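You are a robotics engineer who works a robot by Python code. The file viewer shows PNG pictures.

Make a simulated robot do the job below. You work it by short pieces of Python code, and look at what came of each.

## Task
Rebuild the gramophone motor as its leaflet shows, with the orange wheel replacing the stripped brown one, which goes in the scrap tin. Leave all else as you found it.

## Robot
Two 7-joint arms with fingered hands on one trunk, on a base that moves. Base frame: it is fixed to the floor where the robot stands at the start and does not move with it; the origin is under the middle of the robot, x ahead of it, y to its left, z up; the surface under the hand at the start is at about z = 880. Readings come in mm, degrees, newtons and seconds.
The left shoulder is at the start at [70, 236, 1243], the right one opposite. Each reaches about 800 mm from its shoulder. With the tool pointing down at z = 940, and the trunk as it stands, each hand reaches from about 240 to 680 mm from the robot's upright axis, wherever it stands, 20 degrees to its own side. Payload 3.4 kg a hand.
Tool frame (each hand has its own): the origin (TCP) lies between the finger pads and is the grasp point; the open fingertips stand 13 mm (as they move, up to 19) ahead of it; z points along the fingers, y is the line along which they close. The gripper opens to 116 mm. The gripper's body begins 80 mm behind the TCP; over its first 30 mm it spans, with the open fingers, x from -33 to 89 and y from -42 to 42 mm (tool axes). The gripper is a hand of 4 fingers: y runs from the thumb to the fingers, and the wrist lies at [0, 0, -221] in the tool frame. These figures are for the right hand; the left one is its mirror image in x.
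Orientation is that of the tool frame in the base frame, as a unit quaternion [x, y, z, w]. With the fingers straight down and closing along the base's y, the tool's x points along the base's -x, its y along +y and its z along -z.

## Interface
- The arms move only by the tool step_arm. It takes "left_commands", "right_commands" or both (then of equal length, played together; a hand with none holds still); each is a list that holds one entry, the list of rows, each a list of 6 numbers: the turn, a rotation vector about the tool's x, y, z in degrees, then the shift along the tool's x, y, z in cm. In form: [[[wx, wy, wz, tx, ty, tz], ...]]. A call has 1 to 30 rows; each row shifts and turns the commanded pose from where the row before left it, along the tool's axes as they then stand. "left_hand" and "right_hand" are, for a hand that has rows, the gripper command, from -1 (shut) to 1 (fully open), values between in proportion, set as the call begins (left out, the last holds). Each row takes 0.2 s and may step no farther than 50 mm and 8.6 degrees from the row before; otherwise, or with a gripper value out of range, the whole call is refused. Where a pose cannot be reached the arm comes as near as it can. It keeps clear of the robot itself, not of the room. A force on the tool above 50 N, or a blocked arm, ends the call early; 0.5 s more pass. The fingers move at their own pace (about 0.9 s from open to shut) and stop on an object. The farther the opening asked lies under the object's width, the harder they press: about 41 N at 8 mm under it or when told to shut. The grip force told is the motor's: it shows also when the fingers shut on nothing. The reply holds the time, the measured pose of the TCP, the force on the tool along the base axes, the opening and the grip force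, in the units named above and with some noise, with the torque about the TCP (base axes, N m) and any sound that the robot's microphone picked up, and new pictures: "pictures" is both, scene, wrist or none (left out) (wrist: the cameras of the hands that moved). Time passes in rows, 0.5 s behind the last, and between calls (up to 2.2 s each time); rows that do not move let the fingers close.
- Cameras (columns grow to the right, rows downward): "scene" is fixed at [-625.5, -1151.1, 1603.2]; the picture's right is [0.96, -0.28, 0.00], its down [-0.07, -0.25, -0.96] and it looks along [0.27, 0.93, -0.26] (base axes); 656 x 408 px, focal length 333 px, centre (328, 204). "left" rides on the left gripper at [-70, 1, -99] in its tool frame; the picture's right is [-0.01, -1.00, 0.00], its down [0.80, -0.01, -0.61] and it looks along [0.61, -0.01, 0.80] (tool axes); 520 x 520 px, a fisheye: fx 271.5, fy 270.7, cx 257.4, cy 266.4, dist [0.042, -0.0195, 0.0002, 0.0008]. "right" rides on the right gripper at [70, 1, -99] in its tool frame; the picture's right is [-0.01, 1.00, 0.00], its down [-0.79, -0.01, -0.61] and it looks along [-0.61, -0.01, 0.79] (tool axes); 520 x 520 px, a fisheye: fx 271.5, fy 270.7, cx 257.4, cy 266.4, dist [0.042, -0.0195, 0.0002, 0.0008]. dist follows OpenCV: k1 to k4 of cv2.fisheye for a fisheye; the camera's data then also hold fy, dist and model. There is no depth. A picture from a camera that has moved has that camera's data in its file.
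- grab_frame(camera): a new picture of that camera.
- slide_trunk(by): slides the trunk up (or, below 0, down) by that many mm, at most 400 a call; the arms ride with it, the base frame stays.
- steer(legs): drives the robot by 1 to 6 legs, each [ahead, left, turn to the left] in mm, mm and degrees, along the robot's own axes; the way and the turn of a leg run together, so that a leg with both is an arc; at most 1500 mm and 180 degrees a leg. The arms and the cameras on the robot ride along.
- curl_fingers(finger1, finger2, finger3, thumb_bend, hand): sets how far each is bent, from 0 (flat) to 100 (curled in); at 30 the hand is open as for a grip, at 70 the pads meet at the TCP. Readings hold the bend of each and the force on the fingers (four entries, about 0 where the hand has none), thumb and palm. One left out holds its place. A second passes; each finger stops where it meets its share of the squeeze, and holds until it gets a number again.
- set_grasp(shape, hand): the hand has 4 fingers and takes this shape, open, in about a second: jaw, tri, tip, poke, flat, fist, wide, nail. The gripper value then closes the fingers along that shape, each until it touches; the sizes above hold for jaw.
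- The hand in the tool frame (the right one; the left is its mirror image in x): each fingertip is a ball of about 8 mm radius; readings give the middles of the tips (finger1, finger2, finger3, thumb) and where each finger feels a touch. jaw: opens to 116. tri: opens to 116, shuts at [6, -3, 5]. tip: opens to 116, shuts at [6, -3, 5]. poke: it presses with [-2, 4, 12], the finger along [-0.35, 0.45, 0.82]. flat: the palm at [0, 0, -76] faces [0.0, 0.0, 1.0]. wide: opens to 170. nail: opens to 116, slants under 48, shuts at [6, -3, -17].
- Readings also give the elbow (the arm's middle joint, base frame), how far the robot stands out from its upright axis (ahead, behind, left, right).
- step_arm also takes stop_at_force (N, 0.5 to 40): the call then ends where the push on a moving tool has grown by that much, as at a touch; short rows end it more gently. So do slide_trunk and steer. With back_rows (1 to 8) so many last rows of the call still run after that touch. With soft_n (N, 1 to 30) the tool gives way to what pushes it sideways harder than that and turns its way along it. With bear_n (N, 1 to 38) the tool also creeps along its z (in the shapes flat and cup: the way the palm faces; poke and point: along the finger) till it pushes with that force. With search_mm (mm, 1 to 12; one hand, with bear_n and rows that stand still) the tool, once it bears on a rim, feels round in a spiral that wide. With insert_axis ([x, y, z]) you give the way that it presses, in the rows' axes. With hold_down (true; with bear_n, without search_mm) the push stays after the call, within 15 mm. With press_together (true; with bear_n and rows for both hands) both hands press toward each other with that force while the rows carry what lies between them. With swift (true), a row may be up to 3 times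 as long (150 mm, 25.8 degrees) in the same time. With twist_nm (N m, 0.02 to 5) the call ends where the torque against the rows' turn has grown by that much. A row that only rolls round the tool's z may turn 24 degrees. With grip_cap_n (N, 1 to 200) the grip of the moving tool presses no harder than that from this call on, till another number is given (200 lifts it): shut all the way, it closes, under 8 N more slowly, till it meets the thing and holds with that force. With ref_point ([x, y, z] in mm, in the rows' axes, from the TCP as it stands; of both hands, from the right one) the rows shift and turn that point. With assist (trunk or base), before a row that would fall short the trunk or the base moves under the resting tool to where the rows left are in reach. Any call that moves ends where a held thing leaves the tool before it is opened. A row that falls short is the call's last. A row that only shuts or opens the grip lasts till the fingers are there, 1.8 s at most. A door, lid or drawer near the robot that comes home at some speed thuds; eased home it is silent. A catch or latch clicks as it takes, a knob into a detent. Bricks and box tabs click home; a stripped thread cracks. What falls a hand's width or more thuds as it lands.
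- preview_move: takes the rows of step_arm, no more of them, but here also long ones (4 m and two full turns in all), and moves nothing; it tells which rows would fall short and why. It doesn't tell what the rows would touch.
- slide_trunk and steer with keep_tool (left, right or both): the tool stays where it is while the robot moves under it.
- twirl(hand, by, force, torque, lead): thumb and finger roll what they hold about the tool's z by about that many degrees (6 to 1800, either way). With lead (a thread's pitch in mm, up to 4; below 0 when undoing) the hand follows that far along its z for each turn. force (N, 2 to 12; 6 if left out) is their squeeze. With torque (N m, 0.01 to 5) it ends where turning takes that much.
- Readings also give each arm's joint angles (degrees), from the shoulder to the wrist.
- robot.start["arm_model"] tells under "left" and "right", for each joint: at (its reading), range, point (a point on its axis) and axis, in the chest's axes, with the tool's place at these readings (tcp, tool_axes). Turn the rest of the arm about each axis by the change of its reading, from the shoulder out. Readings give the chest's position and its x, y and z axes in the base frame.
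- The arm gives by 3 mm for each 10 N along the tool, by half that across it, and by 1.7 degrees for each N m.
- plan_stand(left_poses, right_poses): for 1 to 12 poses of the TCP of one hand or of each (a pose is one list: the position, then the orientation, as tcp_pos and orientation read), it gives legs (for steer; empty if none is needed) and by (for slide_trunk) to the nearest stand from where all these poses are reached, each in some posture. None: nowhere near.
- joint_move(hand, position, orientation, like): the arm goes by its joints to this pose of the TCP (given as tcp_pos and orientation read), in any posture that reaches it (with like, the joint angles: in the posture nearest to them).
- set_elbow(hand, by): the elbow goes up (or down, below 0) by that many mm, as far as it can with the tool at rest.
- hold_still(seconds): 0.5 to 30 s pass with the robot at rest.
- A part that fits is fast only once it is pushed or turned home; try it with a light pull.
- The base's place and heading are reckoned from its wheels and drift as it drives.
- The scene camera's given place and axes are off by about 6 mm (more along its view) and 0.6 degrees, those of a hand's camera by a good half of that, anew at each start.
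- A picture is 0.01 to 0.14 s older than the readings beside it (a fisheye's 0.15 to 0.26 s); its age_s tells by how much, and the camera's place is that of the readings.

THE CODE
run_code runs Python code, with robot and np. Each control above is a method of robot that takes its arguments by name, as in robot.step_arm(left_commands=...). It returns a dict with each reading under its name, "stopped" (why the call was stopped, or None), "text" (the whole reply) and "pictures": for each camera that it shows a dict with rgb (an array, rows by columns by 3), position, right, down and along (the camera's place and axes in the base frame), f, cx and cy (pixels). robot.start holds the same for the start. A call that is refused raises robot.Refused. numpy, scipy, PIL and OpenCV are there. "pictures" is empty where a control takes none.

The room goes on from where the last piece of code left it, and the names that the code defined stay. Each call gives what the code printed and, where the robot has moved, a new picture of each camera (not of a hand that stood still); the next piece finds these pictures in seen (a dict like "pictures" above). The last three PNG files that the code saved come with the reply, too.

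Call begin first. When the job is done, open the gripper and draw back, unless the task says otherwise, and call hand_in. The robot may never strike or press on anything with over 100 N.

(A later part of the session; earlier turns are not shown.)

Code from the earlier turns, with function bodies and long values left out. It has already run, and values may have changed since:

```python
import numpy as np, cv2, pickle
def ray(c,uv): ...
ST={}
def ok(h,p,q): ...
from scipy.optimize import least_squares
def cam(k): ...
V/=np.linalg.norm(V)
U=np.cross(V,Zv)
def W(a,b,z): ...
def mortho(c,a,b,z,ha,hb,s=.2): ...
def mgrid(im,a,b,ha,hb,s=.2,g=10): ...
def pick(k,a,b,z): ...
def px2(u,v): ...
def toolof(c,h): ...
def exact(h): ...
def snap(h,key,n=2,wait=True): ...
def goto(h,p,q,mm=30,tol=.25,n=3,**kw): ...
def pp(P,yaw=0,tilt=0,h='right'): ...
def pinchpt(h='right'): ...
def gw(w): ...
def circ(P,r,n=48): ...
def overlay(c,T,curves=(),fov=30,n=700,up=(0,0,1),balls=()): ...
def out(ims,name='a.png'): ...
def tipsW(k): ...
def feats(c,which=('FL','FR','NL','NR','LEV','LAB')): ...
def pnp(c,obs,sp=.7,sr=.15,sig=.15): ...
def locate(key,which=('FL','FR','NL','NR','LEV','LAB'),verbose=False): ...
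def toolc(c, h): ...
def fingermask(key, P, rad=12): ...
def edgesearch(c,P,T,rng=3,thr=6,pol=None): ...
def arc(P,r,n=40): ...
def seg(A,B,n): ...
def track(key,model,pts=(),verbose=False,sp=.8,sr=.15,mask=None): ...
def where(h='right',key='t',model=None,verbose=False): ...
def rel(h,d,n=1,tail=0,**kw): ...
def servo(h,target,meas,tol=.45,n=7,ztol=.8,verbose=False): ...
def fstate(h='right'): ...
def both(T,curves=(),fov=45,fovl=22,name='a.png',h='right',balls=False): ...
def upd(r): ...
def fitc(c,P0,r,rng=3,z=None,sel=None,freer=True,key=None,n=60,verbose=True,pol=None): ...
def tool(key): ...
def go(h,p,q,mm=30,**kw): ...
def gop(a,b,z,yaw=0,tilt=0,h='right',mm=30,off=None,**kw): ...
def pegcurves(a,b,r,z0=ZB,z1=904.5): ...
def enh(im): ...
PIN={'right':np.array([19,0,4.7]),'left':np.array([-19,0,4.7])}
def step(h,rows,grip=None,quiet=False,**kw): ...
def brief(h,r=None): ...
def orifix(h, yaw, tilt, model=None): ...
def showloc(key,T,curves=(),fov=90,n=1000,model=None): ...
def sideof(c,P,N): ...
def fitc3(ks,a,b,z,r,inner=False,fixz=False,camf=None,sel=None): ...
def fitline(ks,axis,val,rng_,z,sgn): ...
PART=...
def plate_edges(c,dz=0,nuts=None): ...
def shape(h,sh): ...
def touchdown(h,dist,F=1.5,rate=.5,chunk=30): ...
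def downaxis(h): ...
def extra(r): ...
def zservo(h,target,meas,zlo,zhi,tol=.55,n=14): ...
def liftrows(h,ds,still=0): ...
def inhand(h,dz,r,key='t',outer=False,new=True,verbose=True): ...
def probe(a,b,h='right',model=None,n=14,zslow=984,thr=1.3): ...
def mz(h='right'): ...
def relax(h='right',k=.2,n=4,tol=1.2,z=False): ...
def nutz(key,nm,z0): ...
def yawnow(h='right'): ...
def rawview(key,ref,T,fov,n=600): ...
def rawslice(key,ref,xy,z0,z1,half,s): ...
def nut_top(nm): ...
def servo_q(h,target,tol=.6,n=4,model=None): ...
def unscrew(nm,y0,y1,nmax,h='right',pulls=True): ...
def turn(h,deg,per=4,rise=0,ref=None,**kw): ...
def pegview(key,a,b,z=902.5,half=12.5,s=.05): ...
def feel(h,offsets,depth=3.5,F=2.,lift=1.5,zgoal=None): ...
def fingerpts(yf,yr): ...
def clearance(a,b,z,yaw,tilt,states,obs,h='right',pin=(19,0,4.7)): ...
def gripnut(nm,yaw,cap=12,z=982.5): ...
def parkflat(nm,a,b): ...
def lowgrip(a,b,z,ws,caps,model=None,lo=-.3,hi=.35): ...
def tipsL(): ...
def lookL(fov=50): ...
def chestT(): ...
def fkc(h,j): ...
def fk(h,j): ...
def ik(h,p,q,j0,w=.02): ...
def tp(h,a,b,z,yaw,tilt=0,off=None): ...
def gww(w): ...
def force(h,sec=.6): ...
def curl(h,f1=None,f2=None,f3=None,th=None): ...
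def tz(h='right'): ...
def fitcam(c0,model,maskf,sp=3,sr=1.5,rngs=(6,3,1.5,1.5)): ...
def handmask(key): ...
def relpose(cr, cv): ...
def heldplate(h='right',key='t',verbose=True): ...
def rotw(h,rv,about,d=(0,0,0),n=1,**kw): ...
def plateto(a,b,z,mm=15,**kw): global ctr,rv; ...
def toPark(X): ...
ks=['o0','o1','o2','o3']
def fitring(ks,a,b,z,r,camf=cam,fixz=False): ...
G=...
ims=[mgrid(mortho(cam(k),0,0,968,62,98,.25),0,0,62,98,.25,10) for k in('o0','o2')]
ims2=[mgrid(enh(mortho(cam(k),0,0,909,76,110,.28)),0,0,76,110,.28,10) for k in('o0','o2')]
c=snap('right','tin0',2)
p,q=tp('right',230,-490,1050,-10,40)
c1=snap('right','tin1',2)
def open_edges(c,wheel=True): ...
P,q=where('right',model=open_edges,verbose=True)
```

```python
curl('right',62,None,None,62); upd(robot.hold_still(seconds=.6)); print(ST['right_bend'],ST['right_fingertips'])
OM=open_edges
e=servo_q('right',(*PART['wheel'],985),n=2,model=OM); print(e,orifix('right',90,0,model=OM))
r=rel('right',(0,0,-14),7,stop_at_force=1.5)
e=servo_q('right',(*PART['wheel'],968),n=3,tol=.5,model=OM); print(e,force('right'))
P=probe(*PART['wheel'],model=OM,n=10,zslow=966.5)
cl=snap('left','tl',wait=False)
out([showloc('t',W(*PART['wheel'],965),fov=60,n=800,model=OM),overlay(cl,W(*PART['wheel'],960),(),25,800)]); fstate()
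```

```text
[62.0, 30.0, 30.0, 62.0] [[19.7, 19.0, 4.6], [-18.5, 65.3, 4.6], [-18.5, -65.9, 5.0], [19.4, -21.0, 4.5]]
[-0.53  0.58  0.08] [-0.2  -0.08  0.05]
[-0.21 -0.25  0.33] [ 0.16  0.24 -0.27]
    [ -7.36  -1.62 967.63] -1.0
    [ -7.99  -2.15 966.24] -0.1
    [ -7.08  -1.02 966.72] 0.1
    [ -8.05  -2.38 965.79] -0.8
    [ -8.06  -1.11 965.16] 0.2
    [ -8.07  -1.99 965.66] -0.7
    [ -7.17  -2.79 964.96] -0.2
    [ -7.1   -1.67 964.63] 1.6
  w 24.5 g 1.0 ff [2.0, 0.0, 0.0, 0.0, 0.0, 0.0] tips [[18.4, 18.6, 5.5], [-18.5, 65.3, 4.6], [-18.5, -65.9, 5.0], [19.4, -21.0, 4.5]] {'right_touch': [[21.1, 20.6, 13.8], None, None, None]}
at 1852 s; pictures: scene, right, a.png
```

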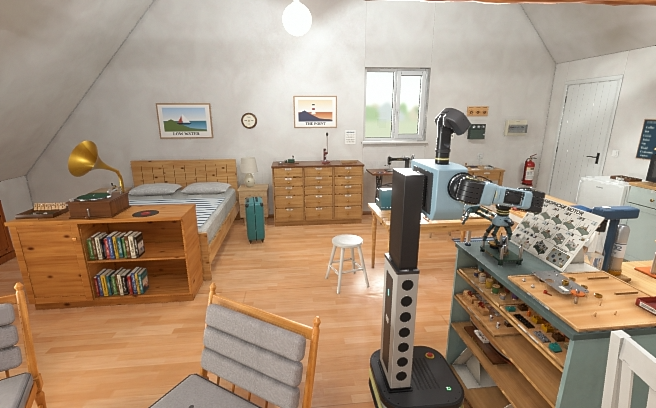

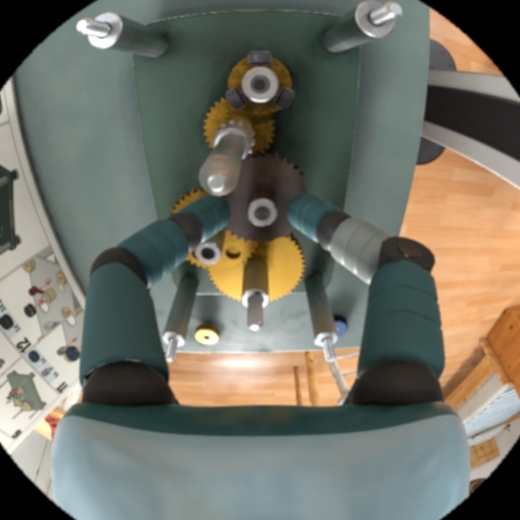

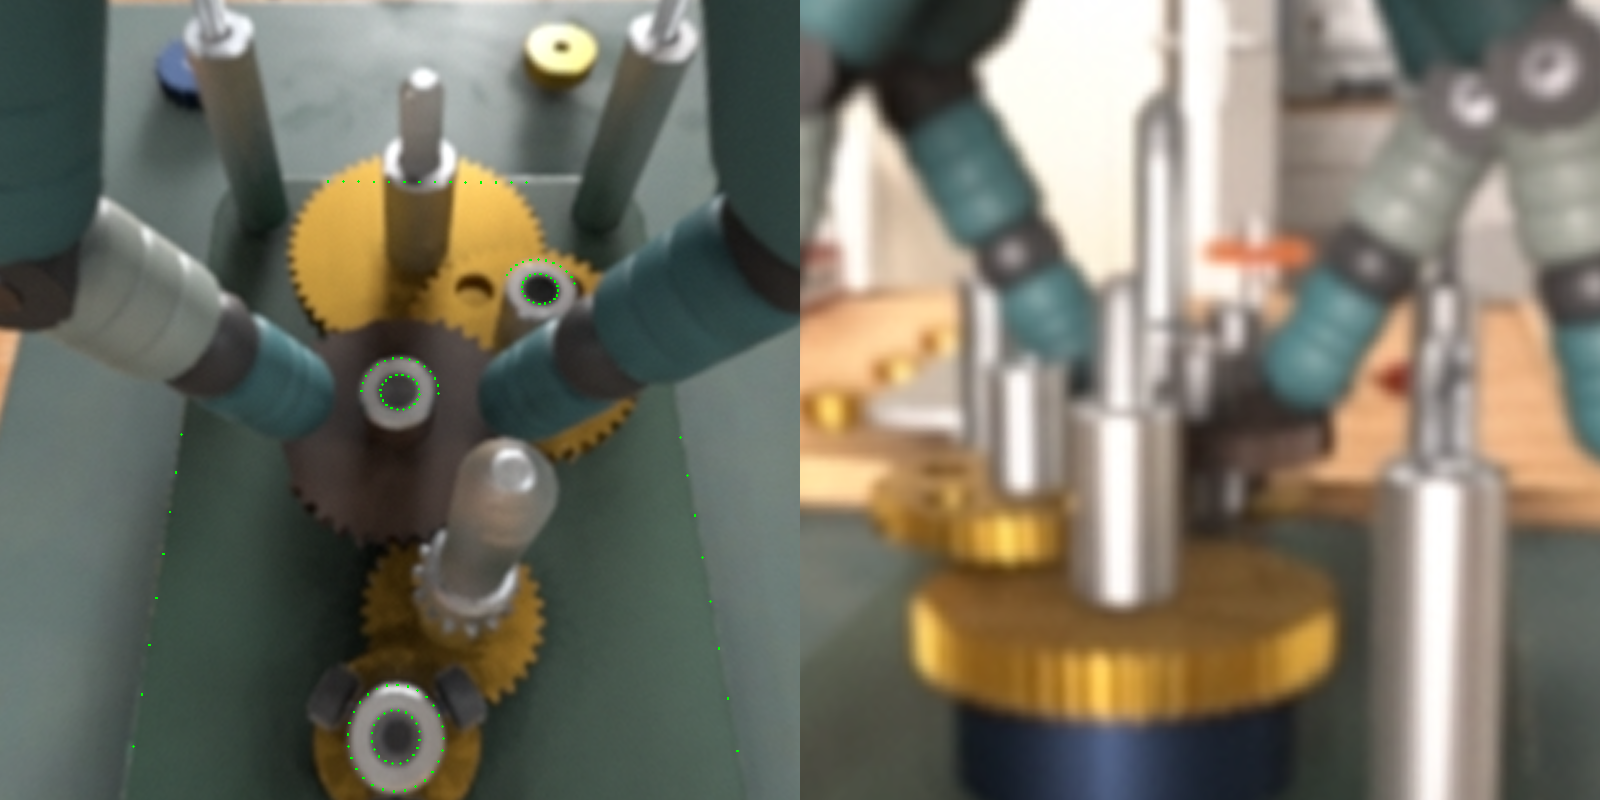

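```python
zservo('right',(*PART['wheel'],965.6),lambda:where(model=OM)[0],965.3,966.1,tol=.6,n=6)
curl('right',65,None,None,65); print(ST['right_bend'],force('right')); fstate()
curl('right',69,None,None,69); print(ST['right_bend'],force('right')); fstate()
ff=ST['right_finger forces']
if min(ff[0],ff[4])>3:
    r=rel('right',(0,0,4),2,stop_at_force=3); print(force('right'),tz())
    if not r['stopped']:
        r=rel('right',(0,0,12),5,stop_at_force=2.5); print(force('right'),tz())
cl=snap('left','tl',wait=False); cr=snap('right','t',1,wait=False)
out([overlay(cr,W(*PART['wheel'],975),(),60,800),overlay(cl,W(*PART['wheel'],965),(),25,800)]); fstate()
```

```text
STOP: stopped in row 1 (right hand): the held thing left the tool; the commanded pose is now the measured one
  STOP: stopped in row 1 (right hand): the held thing left the tool; the commanded pose is now the measured one
zservo 4 [ -8.03  -1.9  965.4 ] Fz -0.1
[65.0, 30.0, 30.0, 65.0] [-0.56 -0.37 -0.18]
  w 14.9 g 0.0 ff [0.1, 0.0, 0.0, 0.1, 0.0, 0.1] tips [[18.2, 14.6, 4.7], [-18.5, 65.3, 4.6], [-18.5, -65.9, 5.0], [19.0, -15.2, 4.8]] {}
[65.0, 30.0, 30.0, 70.0] [4.35 0.27 2.33]
  w 8.8 g 9.7 ff [9.1, 0.1, 0.0, 0.0, 10.2, 0.0] tips [[19.4, 14.3, 6.2], [-18.5, 65.3, 4.6], [-18.5, -65.9, 5.0], [18.4, -10.6, 4.3]] {'right_touch': [[18.7, 10.8, 9.3], None, None, [18.2, -4.6, 4.4]]}
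  STOP: stopped in row 2 (right hand): the force on the tool changed by as much as was asked; the commanded pose now l
[ 4.26 -0.34  1.16] [9.0, 4.6]
  w 8.6 g 9.4 ff [8.2, 0.0, 0.1, 0.1, 10.4, 0.0] tips [[19.4, 14.3, 6.2], [-18.5, 65.3, 4.6], [-18.5, -65.9, 5.0], [18.4, -10.6, 4.3]] {'right_touch': [[19.6, 11.3, 9.0], None, None, [19.6, -5.5, 4.6]]}
at 1862 s; pictures: scene, right, a.png
```

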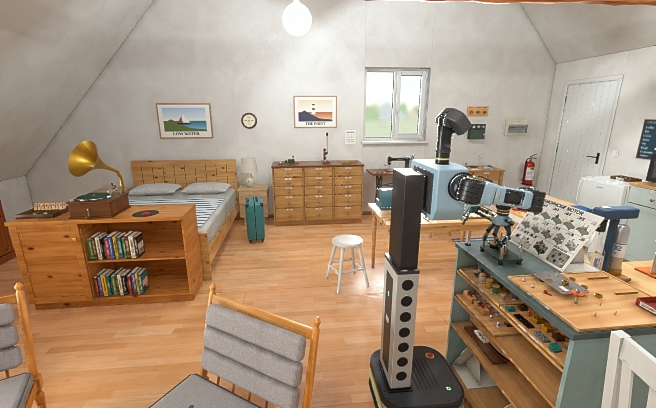

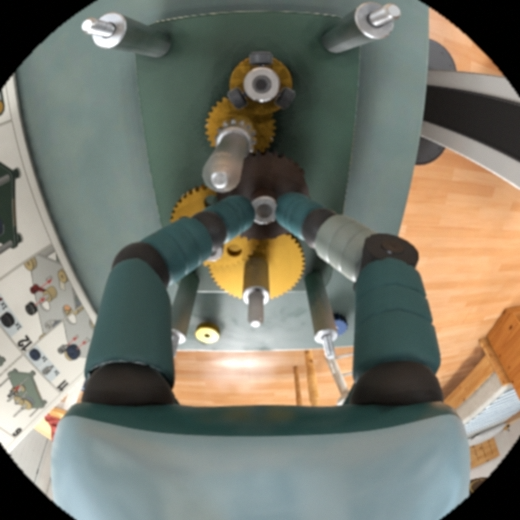

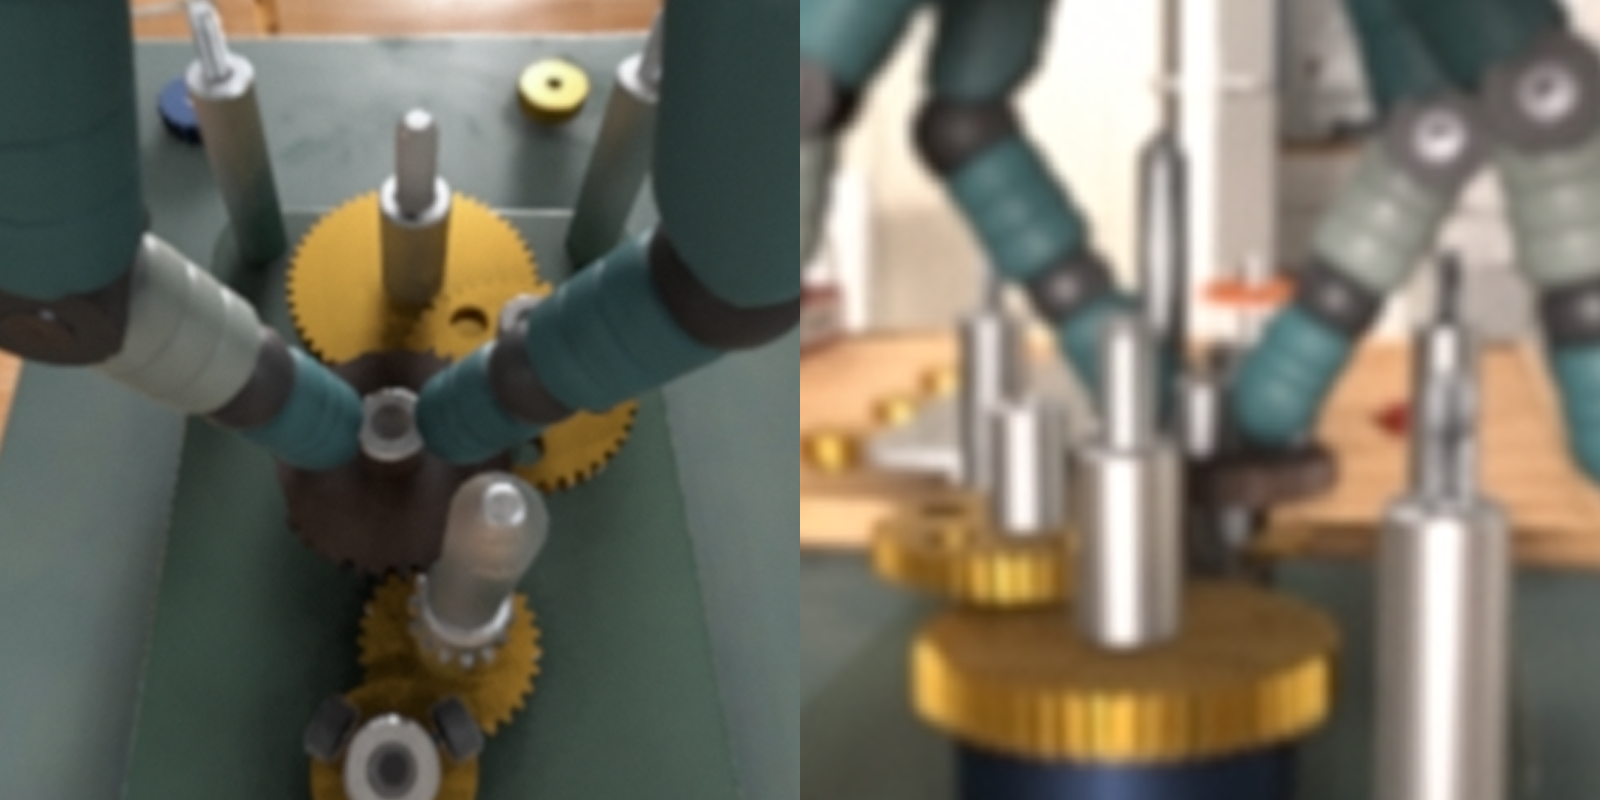

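```python
rel('right',(.5,0,-1.5),1); print(force('right'))
curl('right',62,None,None,62); upd(robot.hold_still(seconds=.5)); fstate()
zservo('right',(PART['wheel'][0]-.2,PART['wheel'][1],966.3),lambda:where(model=OM)[0],966.0,966.7,tol=.5,n=8)
curl('right',65,None,None,65); print(ST['right_bend'],force('right')); fstate()
curl('right',68,None,None,68); print(ST['right_bend'],force('right')); fstate()
print(relax('right',k=.2,tol=.7)); fstate()
```

```text
[ 3.67 -0.08  3.41]
  w 23.6 g 0.2 ff [1.1, 0.1, 0.0, 0.1, 0.1, 0.0] tips [[18.1, 18.9, 5.6], [-18.5, 65.3, 4.6], [-18.5, -65.9, 5.0], [17.6, -20.7, 5.2]] {'right_touch': [[19.9, 20.0, 14.8], None, None, None]}
zservo 3 [ -8.15  -2.16 966.42] Fz 0.2
[65.0, 30.0, 30.0, 65.0] [ 0.37 -0.1   0.08]
  w 16.3 g 0.0 ff [0.0, 0.0, 0.0, 0.0, 0.1, 0.0] tips [[18.4, 16.2, 3.4], [-18.5, 65.3, 4.6], [-18.5, -65.9, 5.0], [18.7, -15.5, 5.4]] {}
[66.0, 30.0, 30.0, 69.0] [1.38 0.17 0.68]
  w 9.2 g 5.6 ff [4.9, 0.1, 0.1, 0.0, 6.9, 0.1] tips [[18.8, 13.2, 5.0], [-18.5, 65.3, 4.6], [-18.5, -65.9, 5.0], [18.8, -9.8, 5.6]] {'right_touch': [[20.1, 7.9, 5.8], None, None, [17.6, -4.4, 5.3]]}
[ 0.18 -0.24 -0.34]
  w 8.9 g 5.1 ff [5.1, 0.1, 0.0, 0.0, 4.9, 0.0] tips [[19.5, 14.1, 5.6], [-18.5, 65.3, 4.6], [-18.5, -65.9, 5.0], [19.3, -10.1, 5.6]] {'right_touch': [[20.0, 8.0, 5.3], None, None, [18.5, -3.6, 4.5]]}
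at 1874 s; pictures: scene
```

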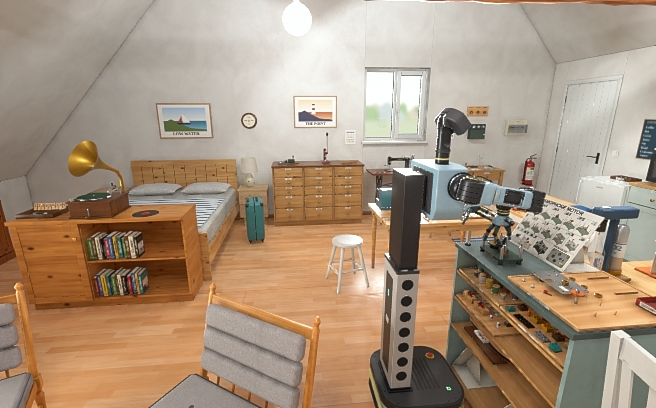

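```python
for dz in(3,8,12):
    r=rel('right',(0,0,dz),max(2,dz//2),stop_at_force=2.5); F=force('right',.5); print(F,tz(),ST['right_finger forces'])
    if r['stopped']: break
    if np.hypot(F[0],F[1])>.7: relax('right',k=.25,tol=.6,n=2)
cl=snap('left','tl',wait=False); cr=snap('right','t',1,wait=False)
out([overlay(cr,W(*PART['wheel'],985),(),60,800),overlay(cl,W(*PART['wheel'],965),(),25,800)])
```

```text
[ 0.01 -0.2  -0.93] [5.2, 5.0] [5.0, 0.1, 0.1, 0.0, 4.9, 0.0]
[ 0.19 -0.25 -0.87] [4.6, 4.9] [5.2, 0.1, 0.0, 0.0, 4.9, 0.0]
[-0.24  0.08 -0.64] [4.7, 4.8] [5.3, 0.1, 0.0, 0.0, 5.1, 0.0]
at 1879 s; pictures: scene, right, a.png
```

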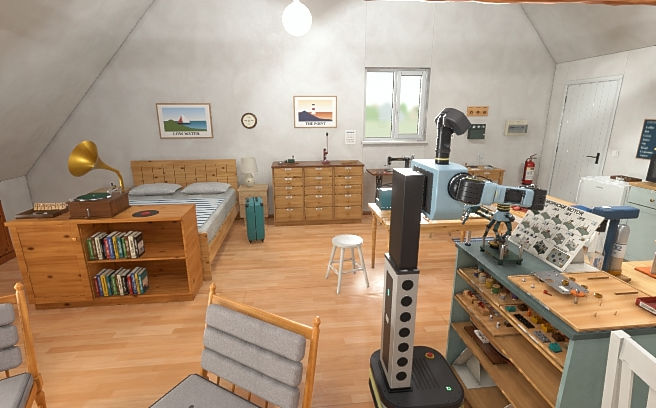

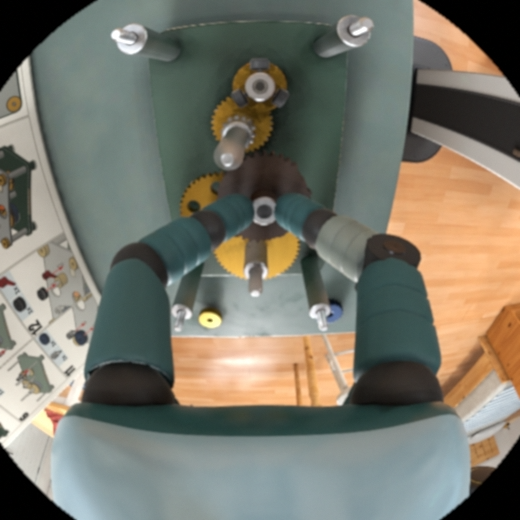

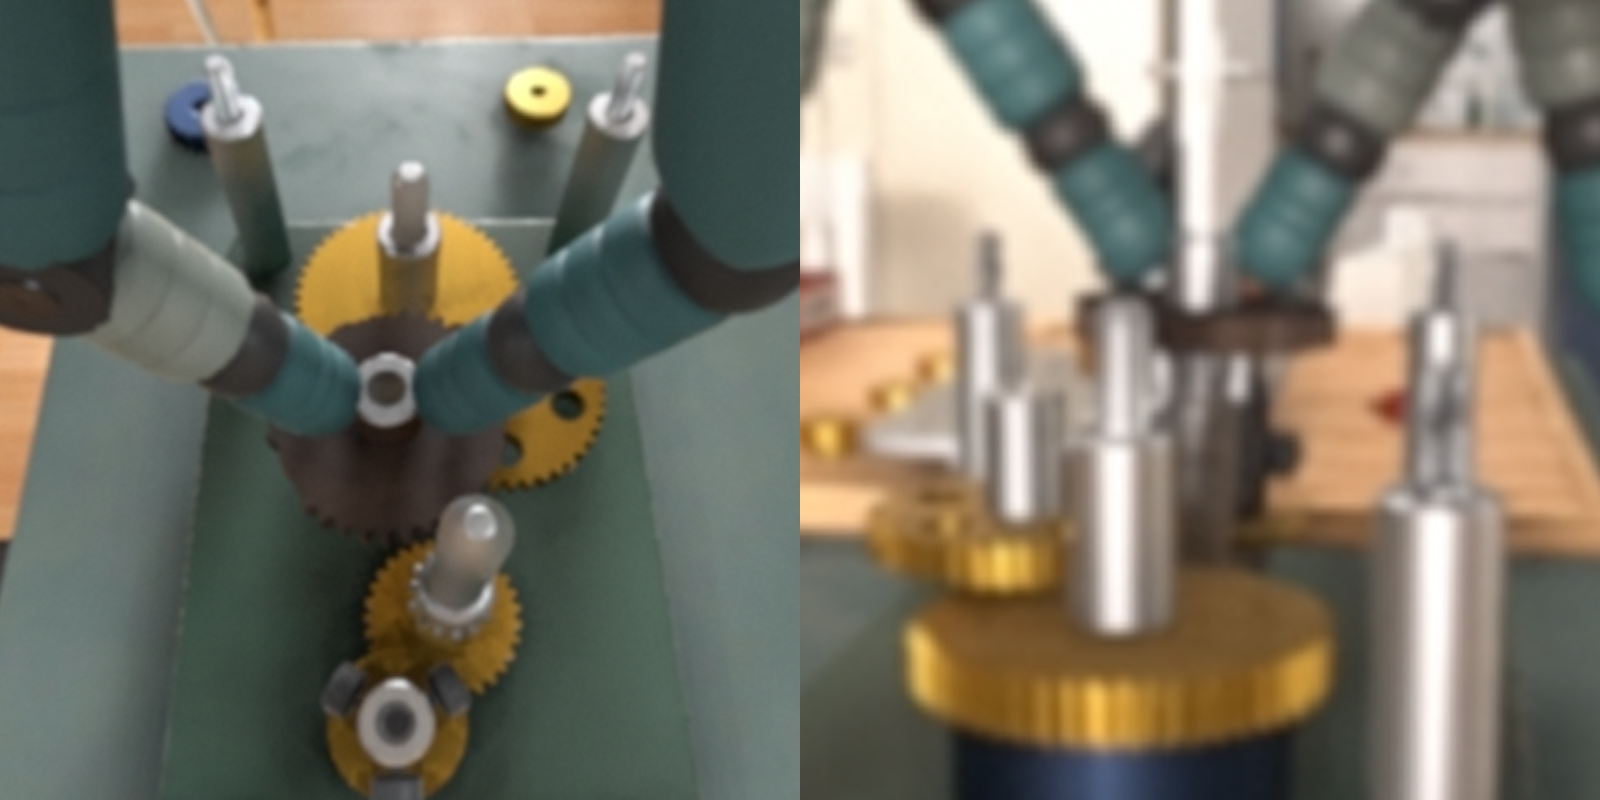

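```python
for dz in(15,15,20):
    r=rel('right',(0,0,dz),5,stop_at_force=2.5); F=force('right',.5); print(F,tz(),pinchpt())
    if r['stopped']: break
cl=snap('left','brown_up_L',wait=False); cr=snap('right','t',1,wait=False)
out([overlay(cr,W(*PART['wheel'],1020),(),60,800),overlay(cl,W(*PART['wheel'],985),(),30,800)])
```

```text
[-0.13 -0.18 -0.78] [4.8, 4.9] [  -5.93   -3.47 1005.04]
[-0.3  -0.06 -0.27] [5.3, 5.1] [  -7.18   -2.69 1019.52]
[ 0.15  0.25 -0.13] [5.0, 4.7] [  -6.71   -3.35 1040.06]
at 1886 s; pictures: scene, right, a.png
```

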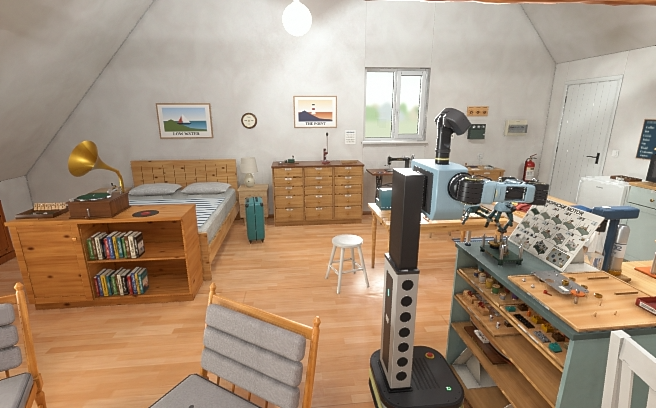

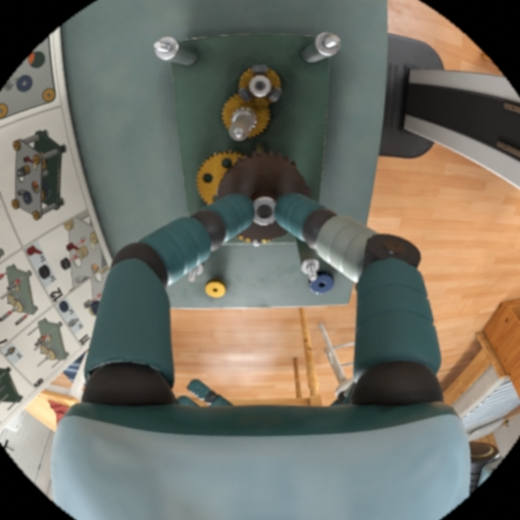

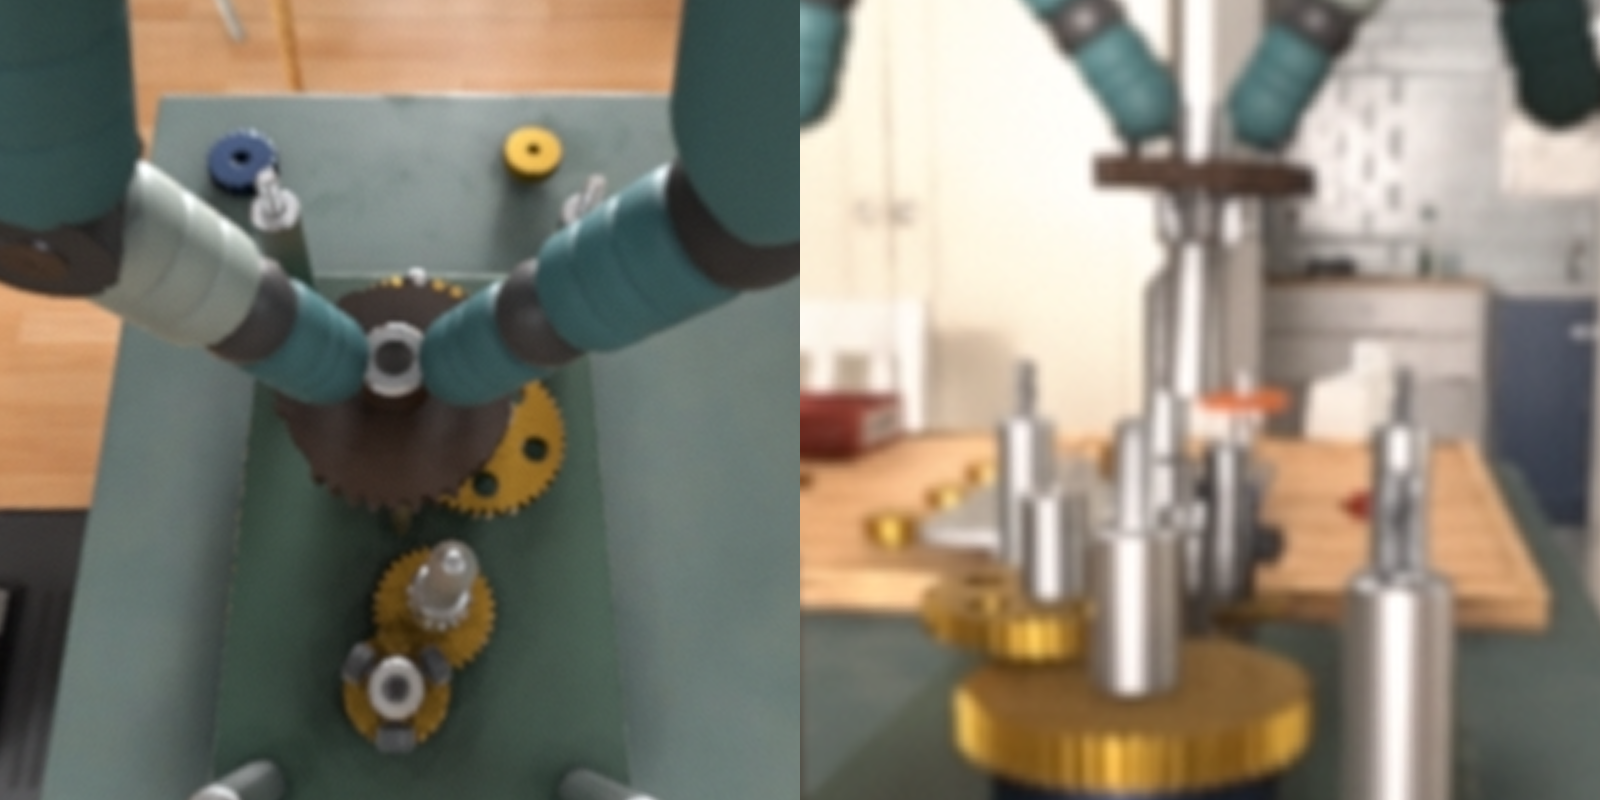

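```python
rel('right',(0,0,45),4)
for s in[(10,-200,1085,50,0),(120,-400,1070,0,10),(230,-490,1030,-10,35),(288,-521,985,-12,52)]:
    r=gop(*s,mm=18); print(s,tz(),ST['right_finger forces'],r['stopped'])
    if r['stopped']: break
cr=snap('right','t',1); out([overlay(cr,W(300,-526,930),[np.vstack([seg(W(*A,915),W(*B,915),30)[0] for A,B in[((253,-475),(253,-578)),((361,-475),(361,-578)),((253,-475),(361,-475)),((253,-578),(361,-578))]])],90,800)])
```

```text
(10, -200, 1085, 50, 0) [5.0, 5.7] [5.1, 0.0, 0.0, 0.0, 5.0, 0.1] None
(120, -400, 1070, 0, 10) [5.6, 5.1] [5.1, 0.1, 0.0, 0.0, 5.0, 0.0] None
(230, -490, 1030, -10, 35) [5.6, 5.6] [5.1, 0.1, 0.0, 0.0, 5.1, 0.0] None
(288, -521, 985, -12, 52) [4.2, 5.1] [5.1, 0.1, 0.1, 0.0, 5.1, 0.1] None
at 1898 s; pictures: scene, right, a.png
```

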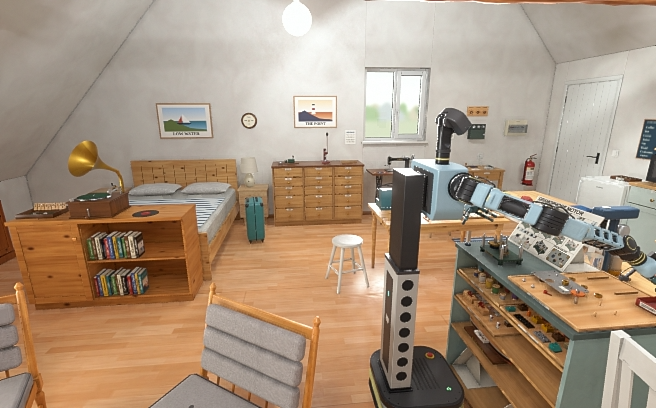

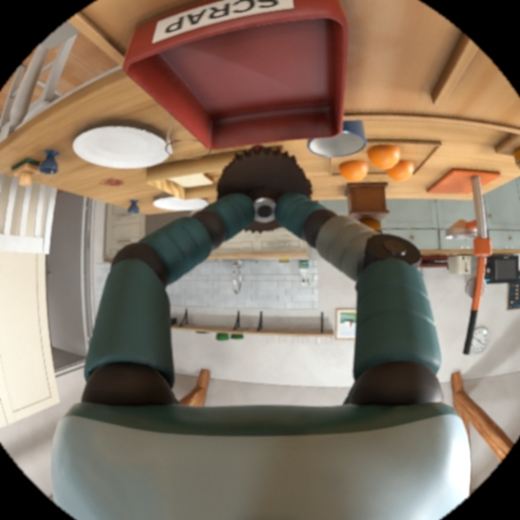

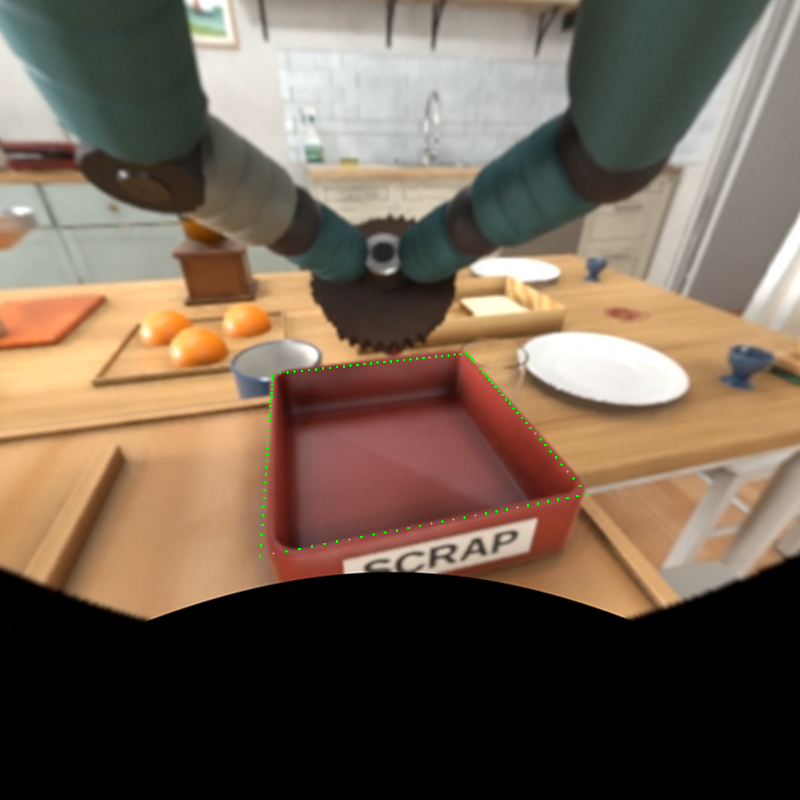

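```python
r=gop(292,-521,942,-12,52,mm=8,stop_at_force=2); print(r['stopped'],pinchpt())
hit=touchdown('right',16,F=1.2,rate=.7); print(hit,pinchpt(),force('right'))
r=curl('right',55,None,None,55); print(extra(r)); upd(robot.hold_still(seconds=1.5)); fstate()
rel('right',(0,0,60),4)
gop(250,-505,1040,-10,35,mm=20)
cr=snap('right','brown_in_tin',2); out([overlay(cr,W(305,-526,900),(),55,800)])
```

```text
None [ 292.11 -521.61  942.82]
False [ 290.29 -522.14  926.86] [0.06 0.12 0.03]

  w 43.7 g 0.1 ff [0.0, 0.0, 0.0, 0.0, 0.0, 0.0] tips [[19.3, 28.5, 5.1], [-18.5, 65.3, 4.6], [-18.5, -65.9, 5.0], [18.5, -28.8, 4.7]] {}
at 1913 s; pictures: scene, right, a.png
```

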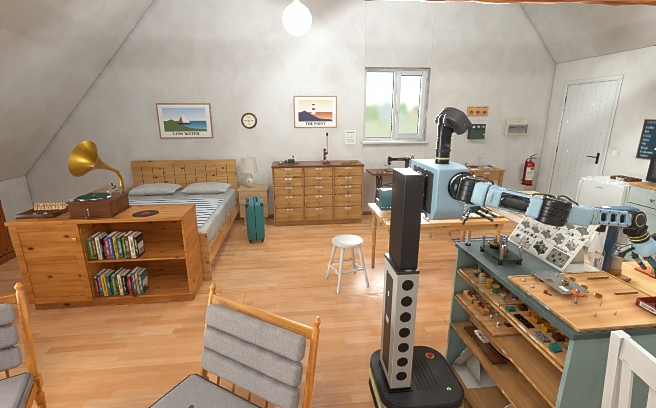

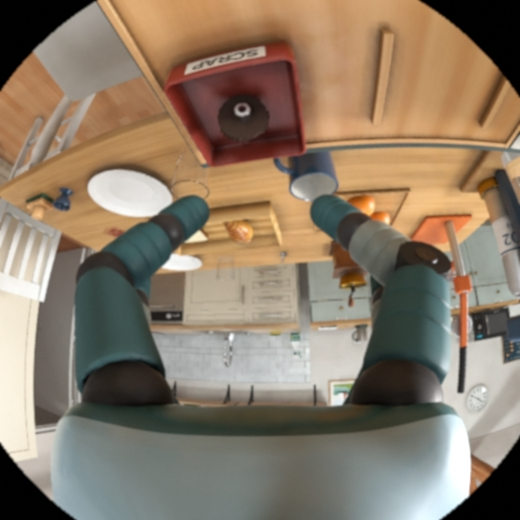

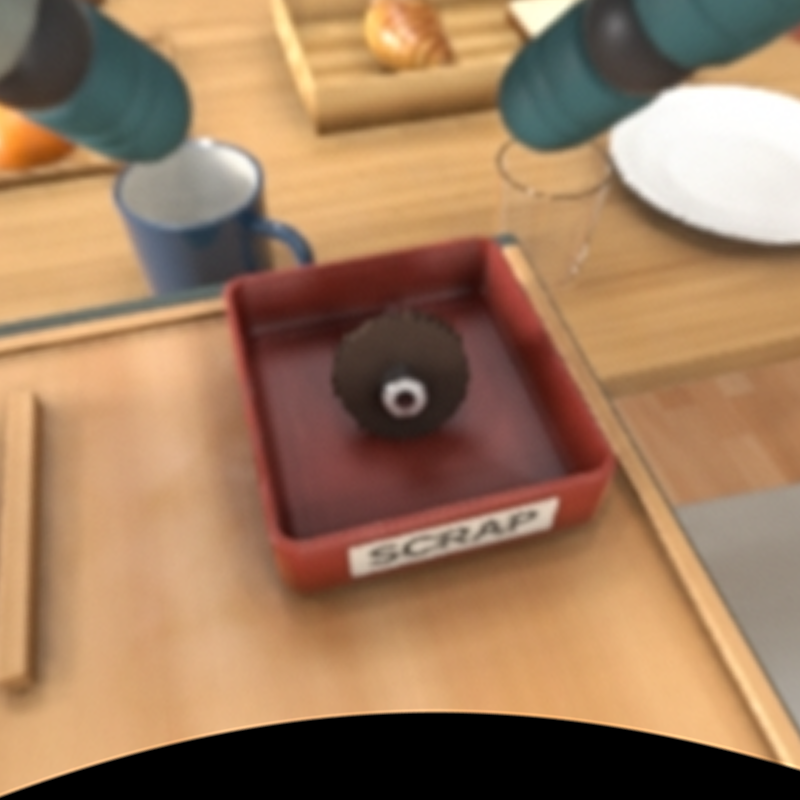

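```python
gop(120,-400,1070,0,10); gop(0,-150,1070,0,0)
OM2=lambda c:open_edges(c,False)
ims=[]
for i,(a,b,z,y) in enumerate([(-5,0,1025,0),(-7,-5,1020,90),(-5,0,1025,180)]):
    if i: turn('right',y-yawnow(),8,world=True)
    gop(a,b,z,y,0,mm=20); snap('right','p%d'%i,3); c=track('p%d'%i,OM2,verbose=True)
    ims.append(overlay(c,W(*PART['wheel'],940),[seg(W(*PART['wheel'],909),W(*PART['wheel'],969),13)[0]],30,600))
out(ims)
```

```text
track p0 [ 0.17 -0.02 -0.01 -0.34  0.45 -0.85] n 101 inl 85 med 0.19
track p1 [-0.01  0.02 -0.01  0.99  1.49  0.02] n 103 inl 86 med 0.24
track p2 [ 0.1  -0.13 -0.14 -0.76 -0.57 -0.36] n 103 inl 90 med 0.16
at 1929 s; pictures: scene, right, a.png
```

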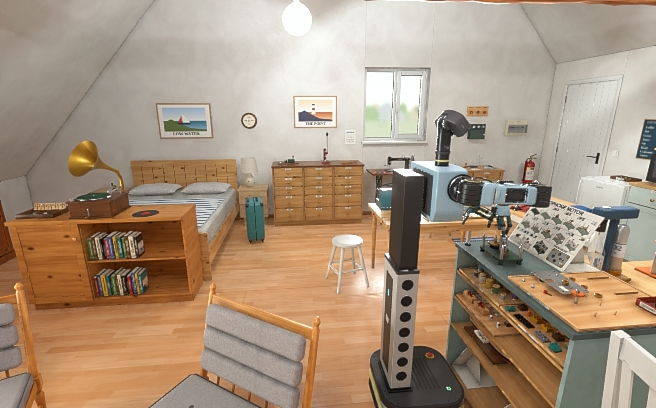

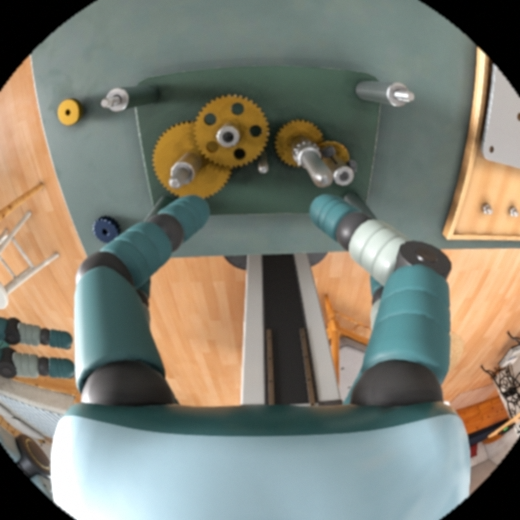

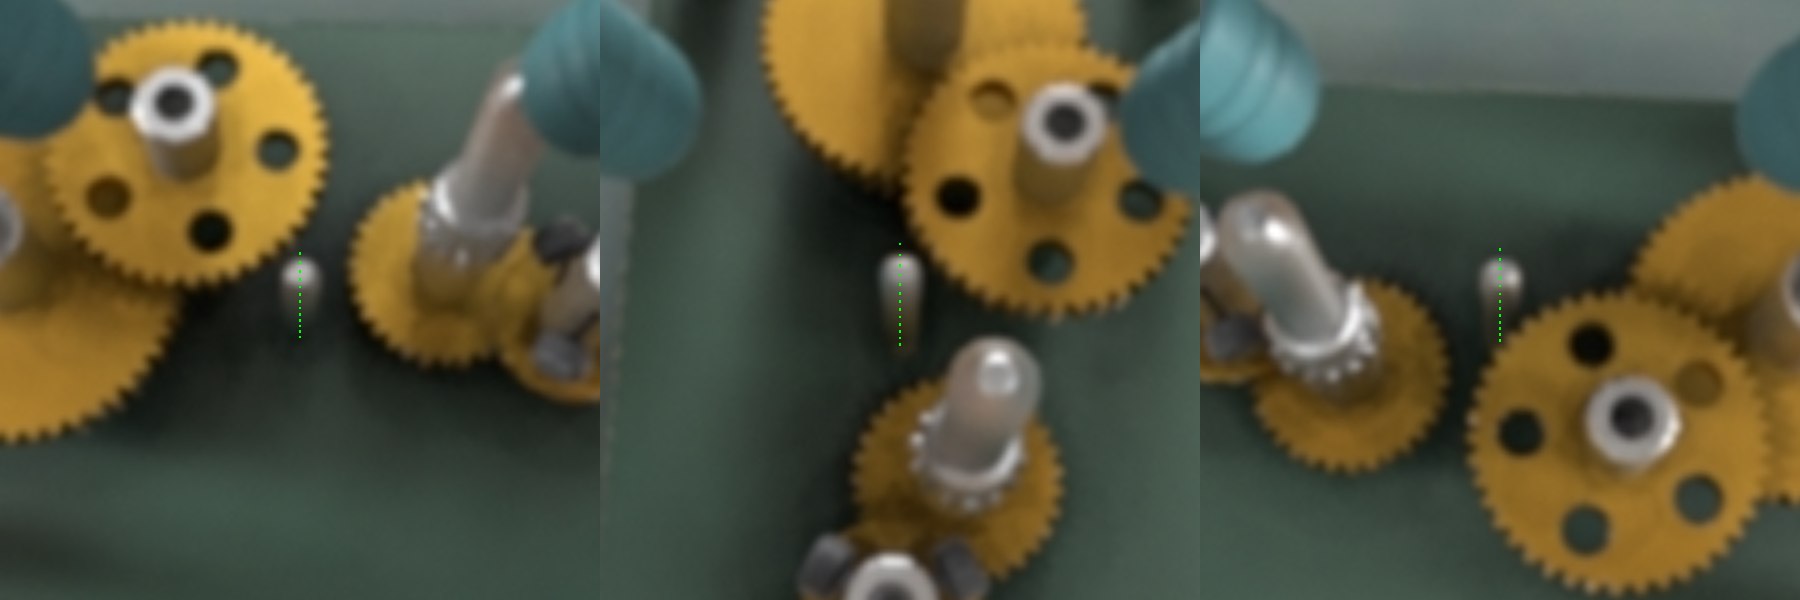

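```python
rel('right',(0,0,50),2); turn('right',90-yawnow(),8,world=True)
gop(30.7,-450,1060,90,0); gop(30.7,-450,985,90,0,mm=20)
curl('right',61,None,None,61); upd(robot.hold_still(seconds=.5)); curl('right',62,None,None,62); fstate()
snap('right','or0',2); print(fitring(['or0'],30.7,-450,947,3.18,fixz=True),fitring(['or0'],30.7,-450,947,6.3,fixz=True))
x=fitring(['or0'],30.7,-450,947,3.18,fixz=True)[0]; OR=x[:2].copy()
def or_edges(c):
    P,T,N=arc(W(*OR,947),3.18,24); P2,T2,N2=arc(W(*OR,947),6.32,36); m=sideof(c,P2,N2)<-.03
    return np.vstack([P,P2[m]]),np.vstack([T,T2[m]])
gop(*OR,960,90,0,mm=10)
P,q=where(model=or_edges,verbose=True); print(P)
out([showloc('t',W(*OR,945),fov=45,n=800,model=or_edges,curves=[circ(W(*OR,935),22.5)])])
```

```text
w 24.3 g 0.1 ff [0.0, 0.0, 0.1, 0.0, 0.0, 0.0] tips [[18.7, 20.3, 5.3], [-18.5, 65.3, 4.6], [-18.5, -65.9, 5.0], [19.2, -20.0, 5.1]] {}
(array([  31.07, -451.73,  947.  ,    3.22]), 0.02, 33) (array([  30.87, -451.83,  947.  ,    6.56]), 0.13, 33)
track t [-0.06  0.02  0.   -0.21 -0.56 -0.4 ] n 43 inl 37 med 0.18
[  29.44 -451.69  958.6 ]
at 1943 s; pictures: scene, right, a.png
```

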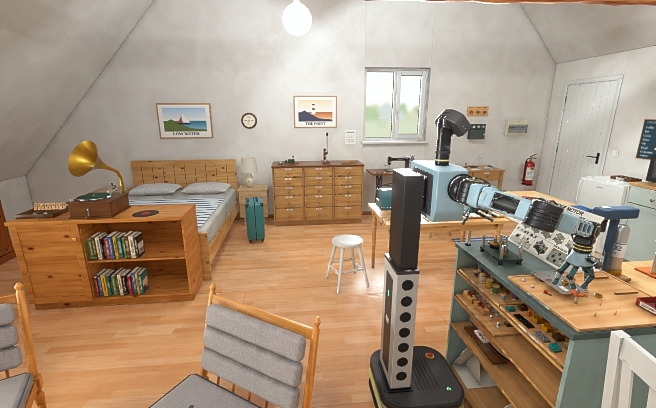

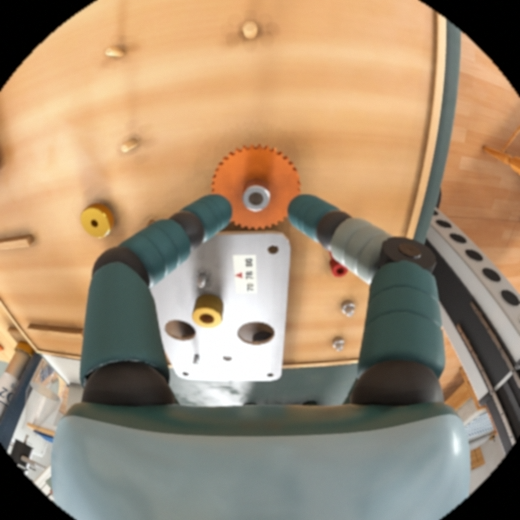

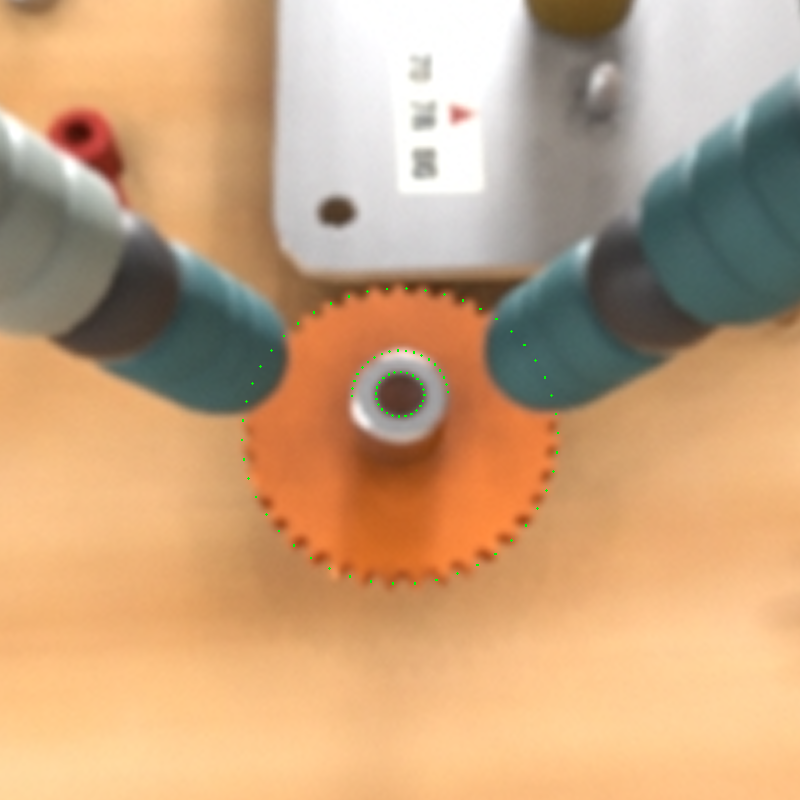

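```python
e=servo_q('right',(*OR,949),n=2,tol=.5,model=or_edges); print(e)
P=probe(*OR,model=or_edges,n=12,zslow=946.5,thr=1.1); fstate(); print(P,pinchpt())
```

```text
[ 0.85 -0.28 -0.59]
    [  30.29 -451.57  949.66] 0.0
    [  31.35 -451.47  947.51] -0.1
    [  30.81 -451.31  946.31] -0.9
    [  30.86 -451.2   945.43] -0.9
    [  29.82 -452.35  945.19] 1.0
    [  30.85 -452.49  944.51] 0.6
    [  30.98 -451.54  943.83] -0.1
    [  30.84 -451.76  943.45] 1.4
  w 24.0 g 0.3 ff [0.7, 0.0, 0.0, 0.1, 0.0, 0.0] tips [[18.7, 20.3, 5.3], [-18.5, 65.3, 4.6], [-18.5, -65.9, 5.0], [18.0, -18.5, 4.6]] {'right_touch': [[19.0, 21.7, 14.0], None, None, None]}
[  30.84 -451.76  943.45] [  31.58 -451.6   943.42]
at 1954 s; pictures: scene, right
```

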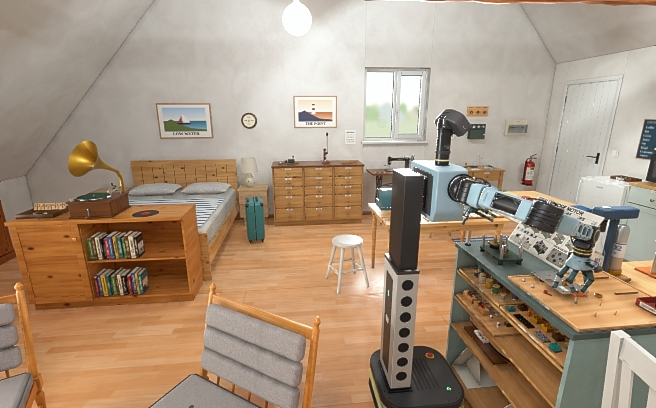

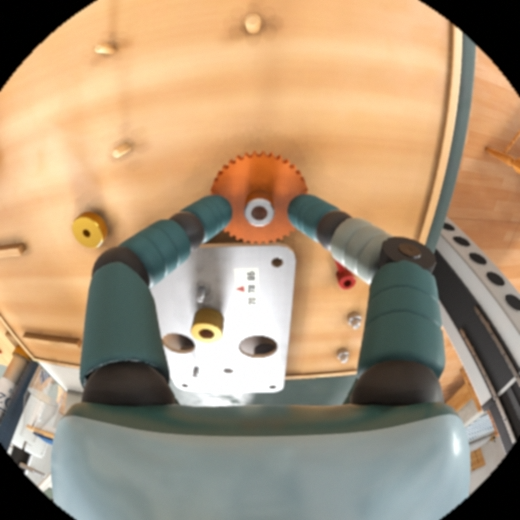

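```python
rel('right',(0,0,1.6))
zservo('right',(*OR,945.2),lambda:where(model=or_edges)[0],944.9,945.7,tol=.5,n=8)
curl('right',65,None,None,65); print(ST['right_bend'],force('right')); fstate()
curl('right',68.5,None,None,67.5); print(ST['right_bend'],force('right')); fstate()
print(relax('right',k=.2,tol=.6)); fstate()
ff=ST['right_finger forces']
if min(ff[0],ff[4])>3 and max(tz())<7:
    for dz in(3,8,14):
        r=rel('right',(0,0,dz),max(2,dz//2),stop_at_force=2.5); F=force('right',.5); print(F,tz(),ST['right_finger forces'])
        if r['stopped']: break
cr=snap('right','t',1,wait=False); out([overlay(cr,W(*OR,965),(),50,800)])
```

```text
zservo 1 [  31.18 -451.71  945.1 ] Fz 0.7
[65.0, 30.0, 30.0, 65.0] [-0.1   0.   -0.09]
  w 16.4 g 0.0 ff [0.2, 0.0, 0.1, 0.0, 0.0, 0.0] tips [[20.2, 16.3, 4.9], [-18.5, 65.3, 4.6], [-18.5, -65.9, 5.0], [18.0, -16.5, 4.9]] {}
[67.0, 30.0, 30.0, 67.0] [-0.03 -0.14  0.28]
  w 9.7 g 3.6 ff [4.0, 0.0, 0.0, 0.0, 4.1, 0.0] tips [[19.0, 12.0, 5.1], [-18.5, 65.3, 4.6], [-18.5, -65.9, 5.0], [18.5, -12.1, 4.0]] {'right_touch': [[19.9, 7.1, 4.9], None, None, [19.0, -6.1, 5.1]]}
[ 0.04 -0.09 -0.1 ]
  w 9.7 g 3.7 ff [4.0, 0.0, 0.0, 0.0, 4.1, 0.0] tips [[19.0, 12.0, 5.1], [-18.5, 65.3, 4.6], [-18.5, -65.9, 5.0], [18.5, -12.1, 4.0]] {'right_touch': [[20.2, 7.3, 4.9], None, None, [19.2, -6.8, 5.0]]}
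[-0.29  0.24 -0.74] [5.2, 4.4] [3.9, 0.0, 0.0, 0.0, 3.9, 0.1]
[ 0.04 -0.42 -0.63] [4.3, 5.7] [3.8, 0.0, 0.1, 0.0, 3.8, 0.1]
[ 0.16 -0.11 -0.62] [5.0, 4.9] [3.8, 0.1, 0.0, 0.0, 3.9, 0.0]
at 1965 s; pictures: scene, right, a.png
```

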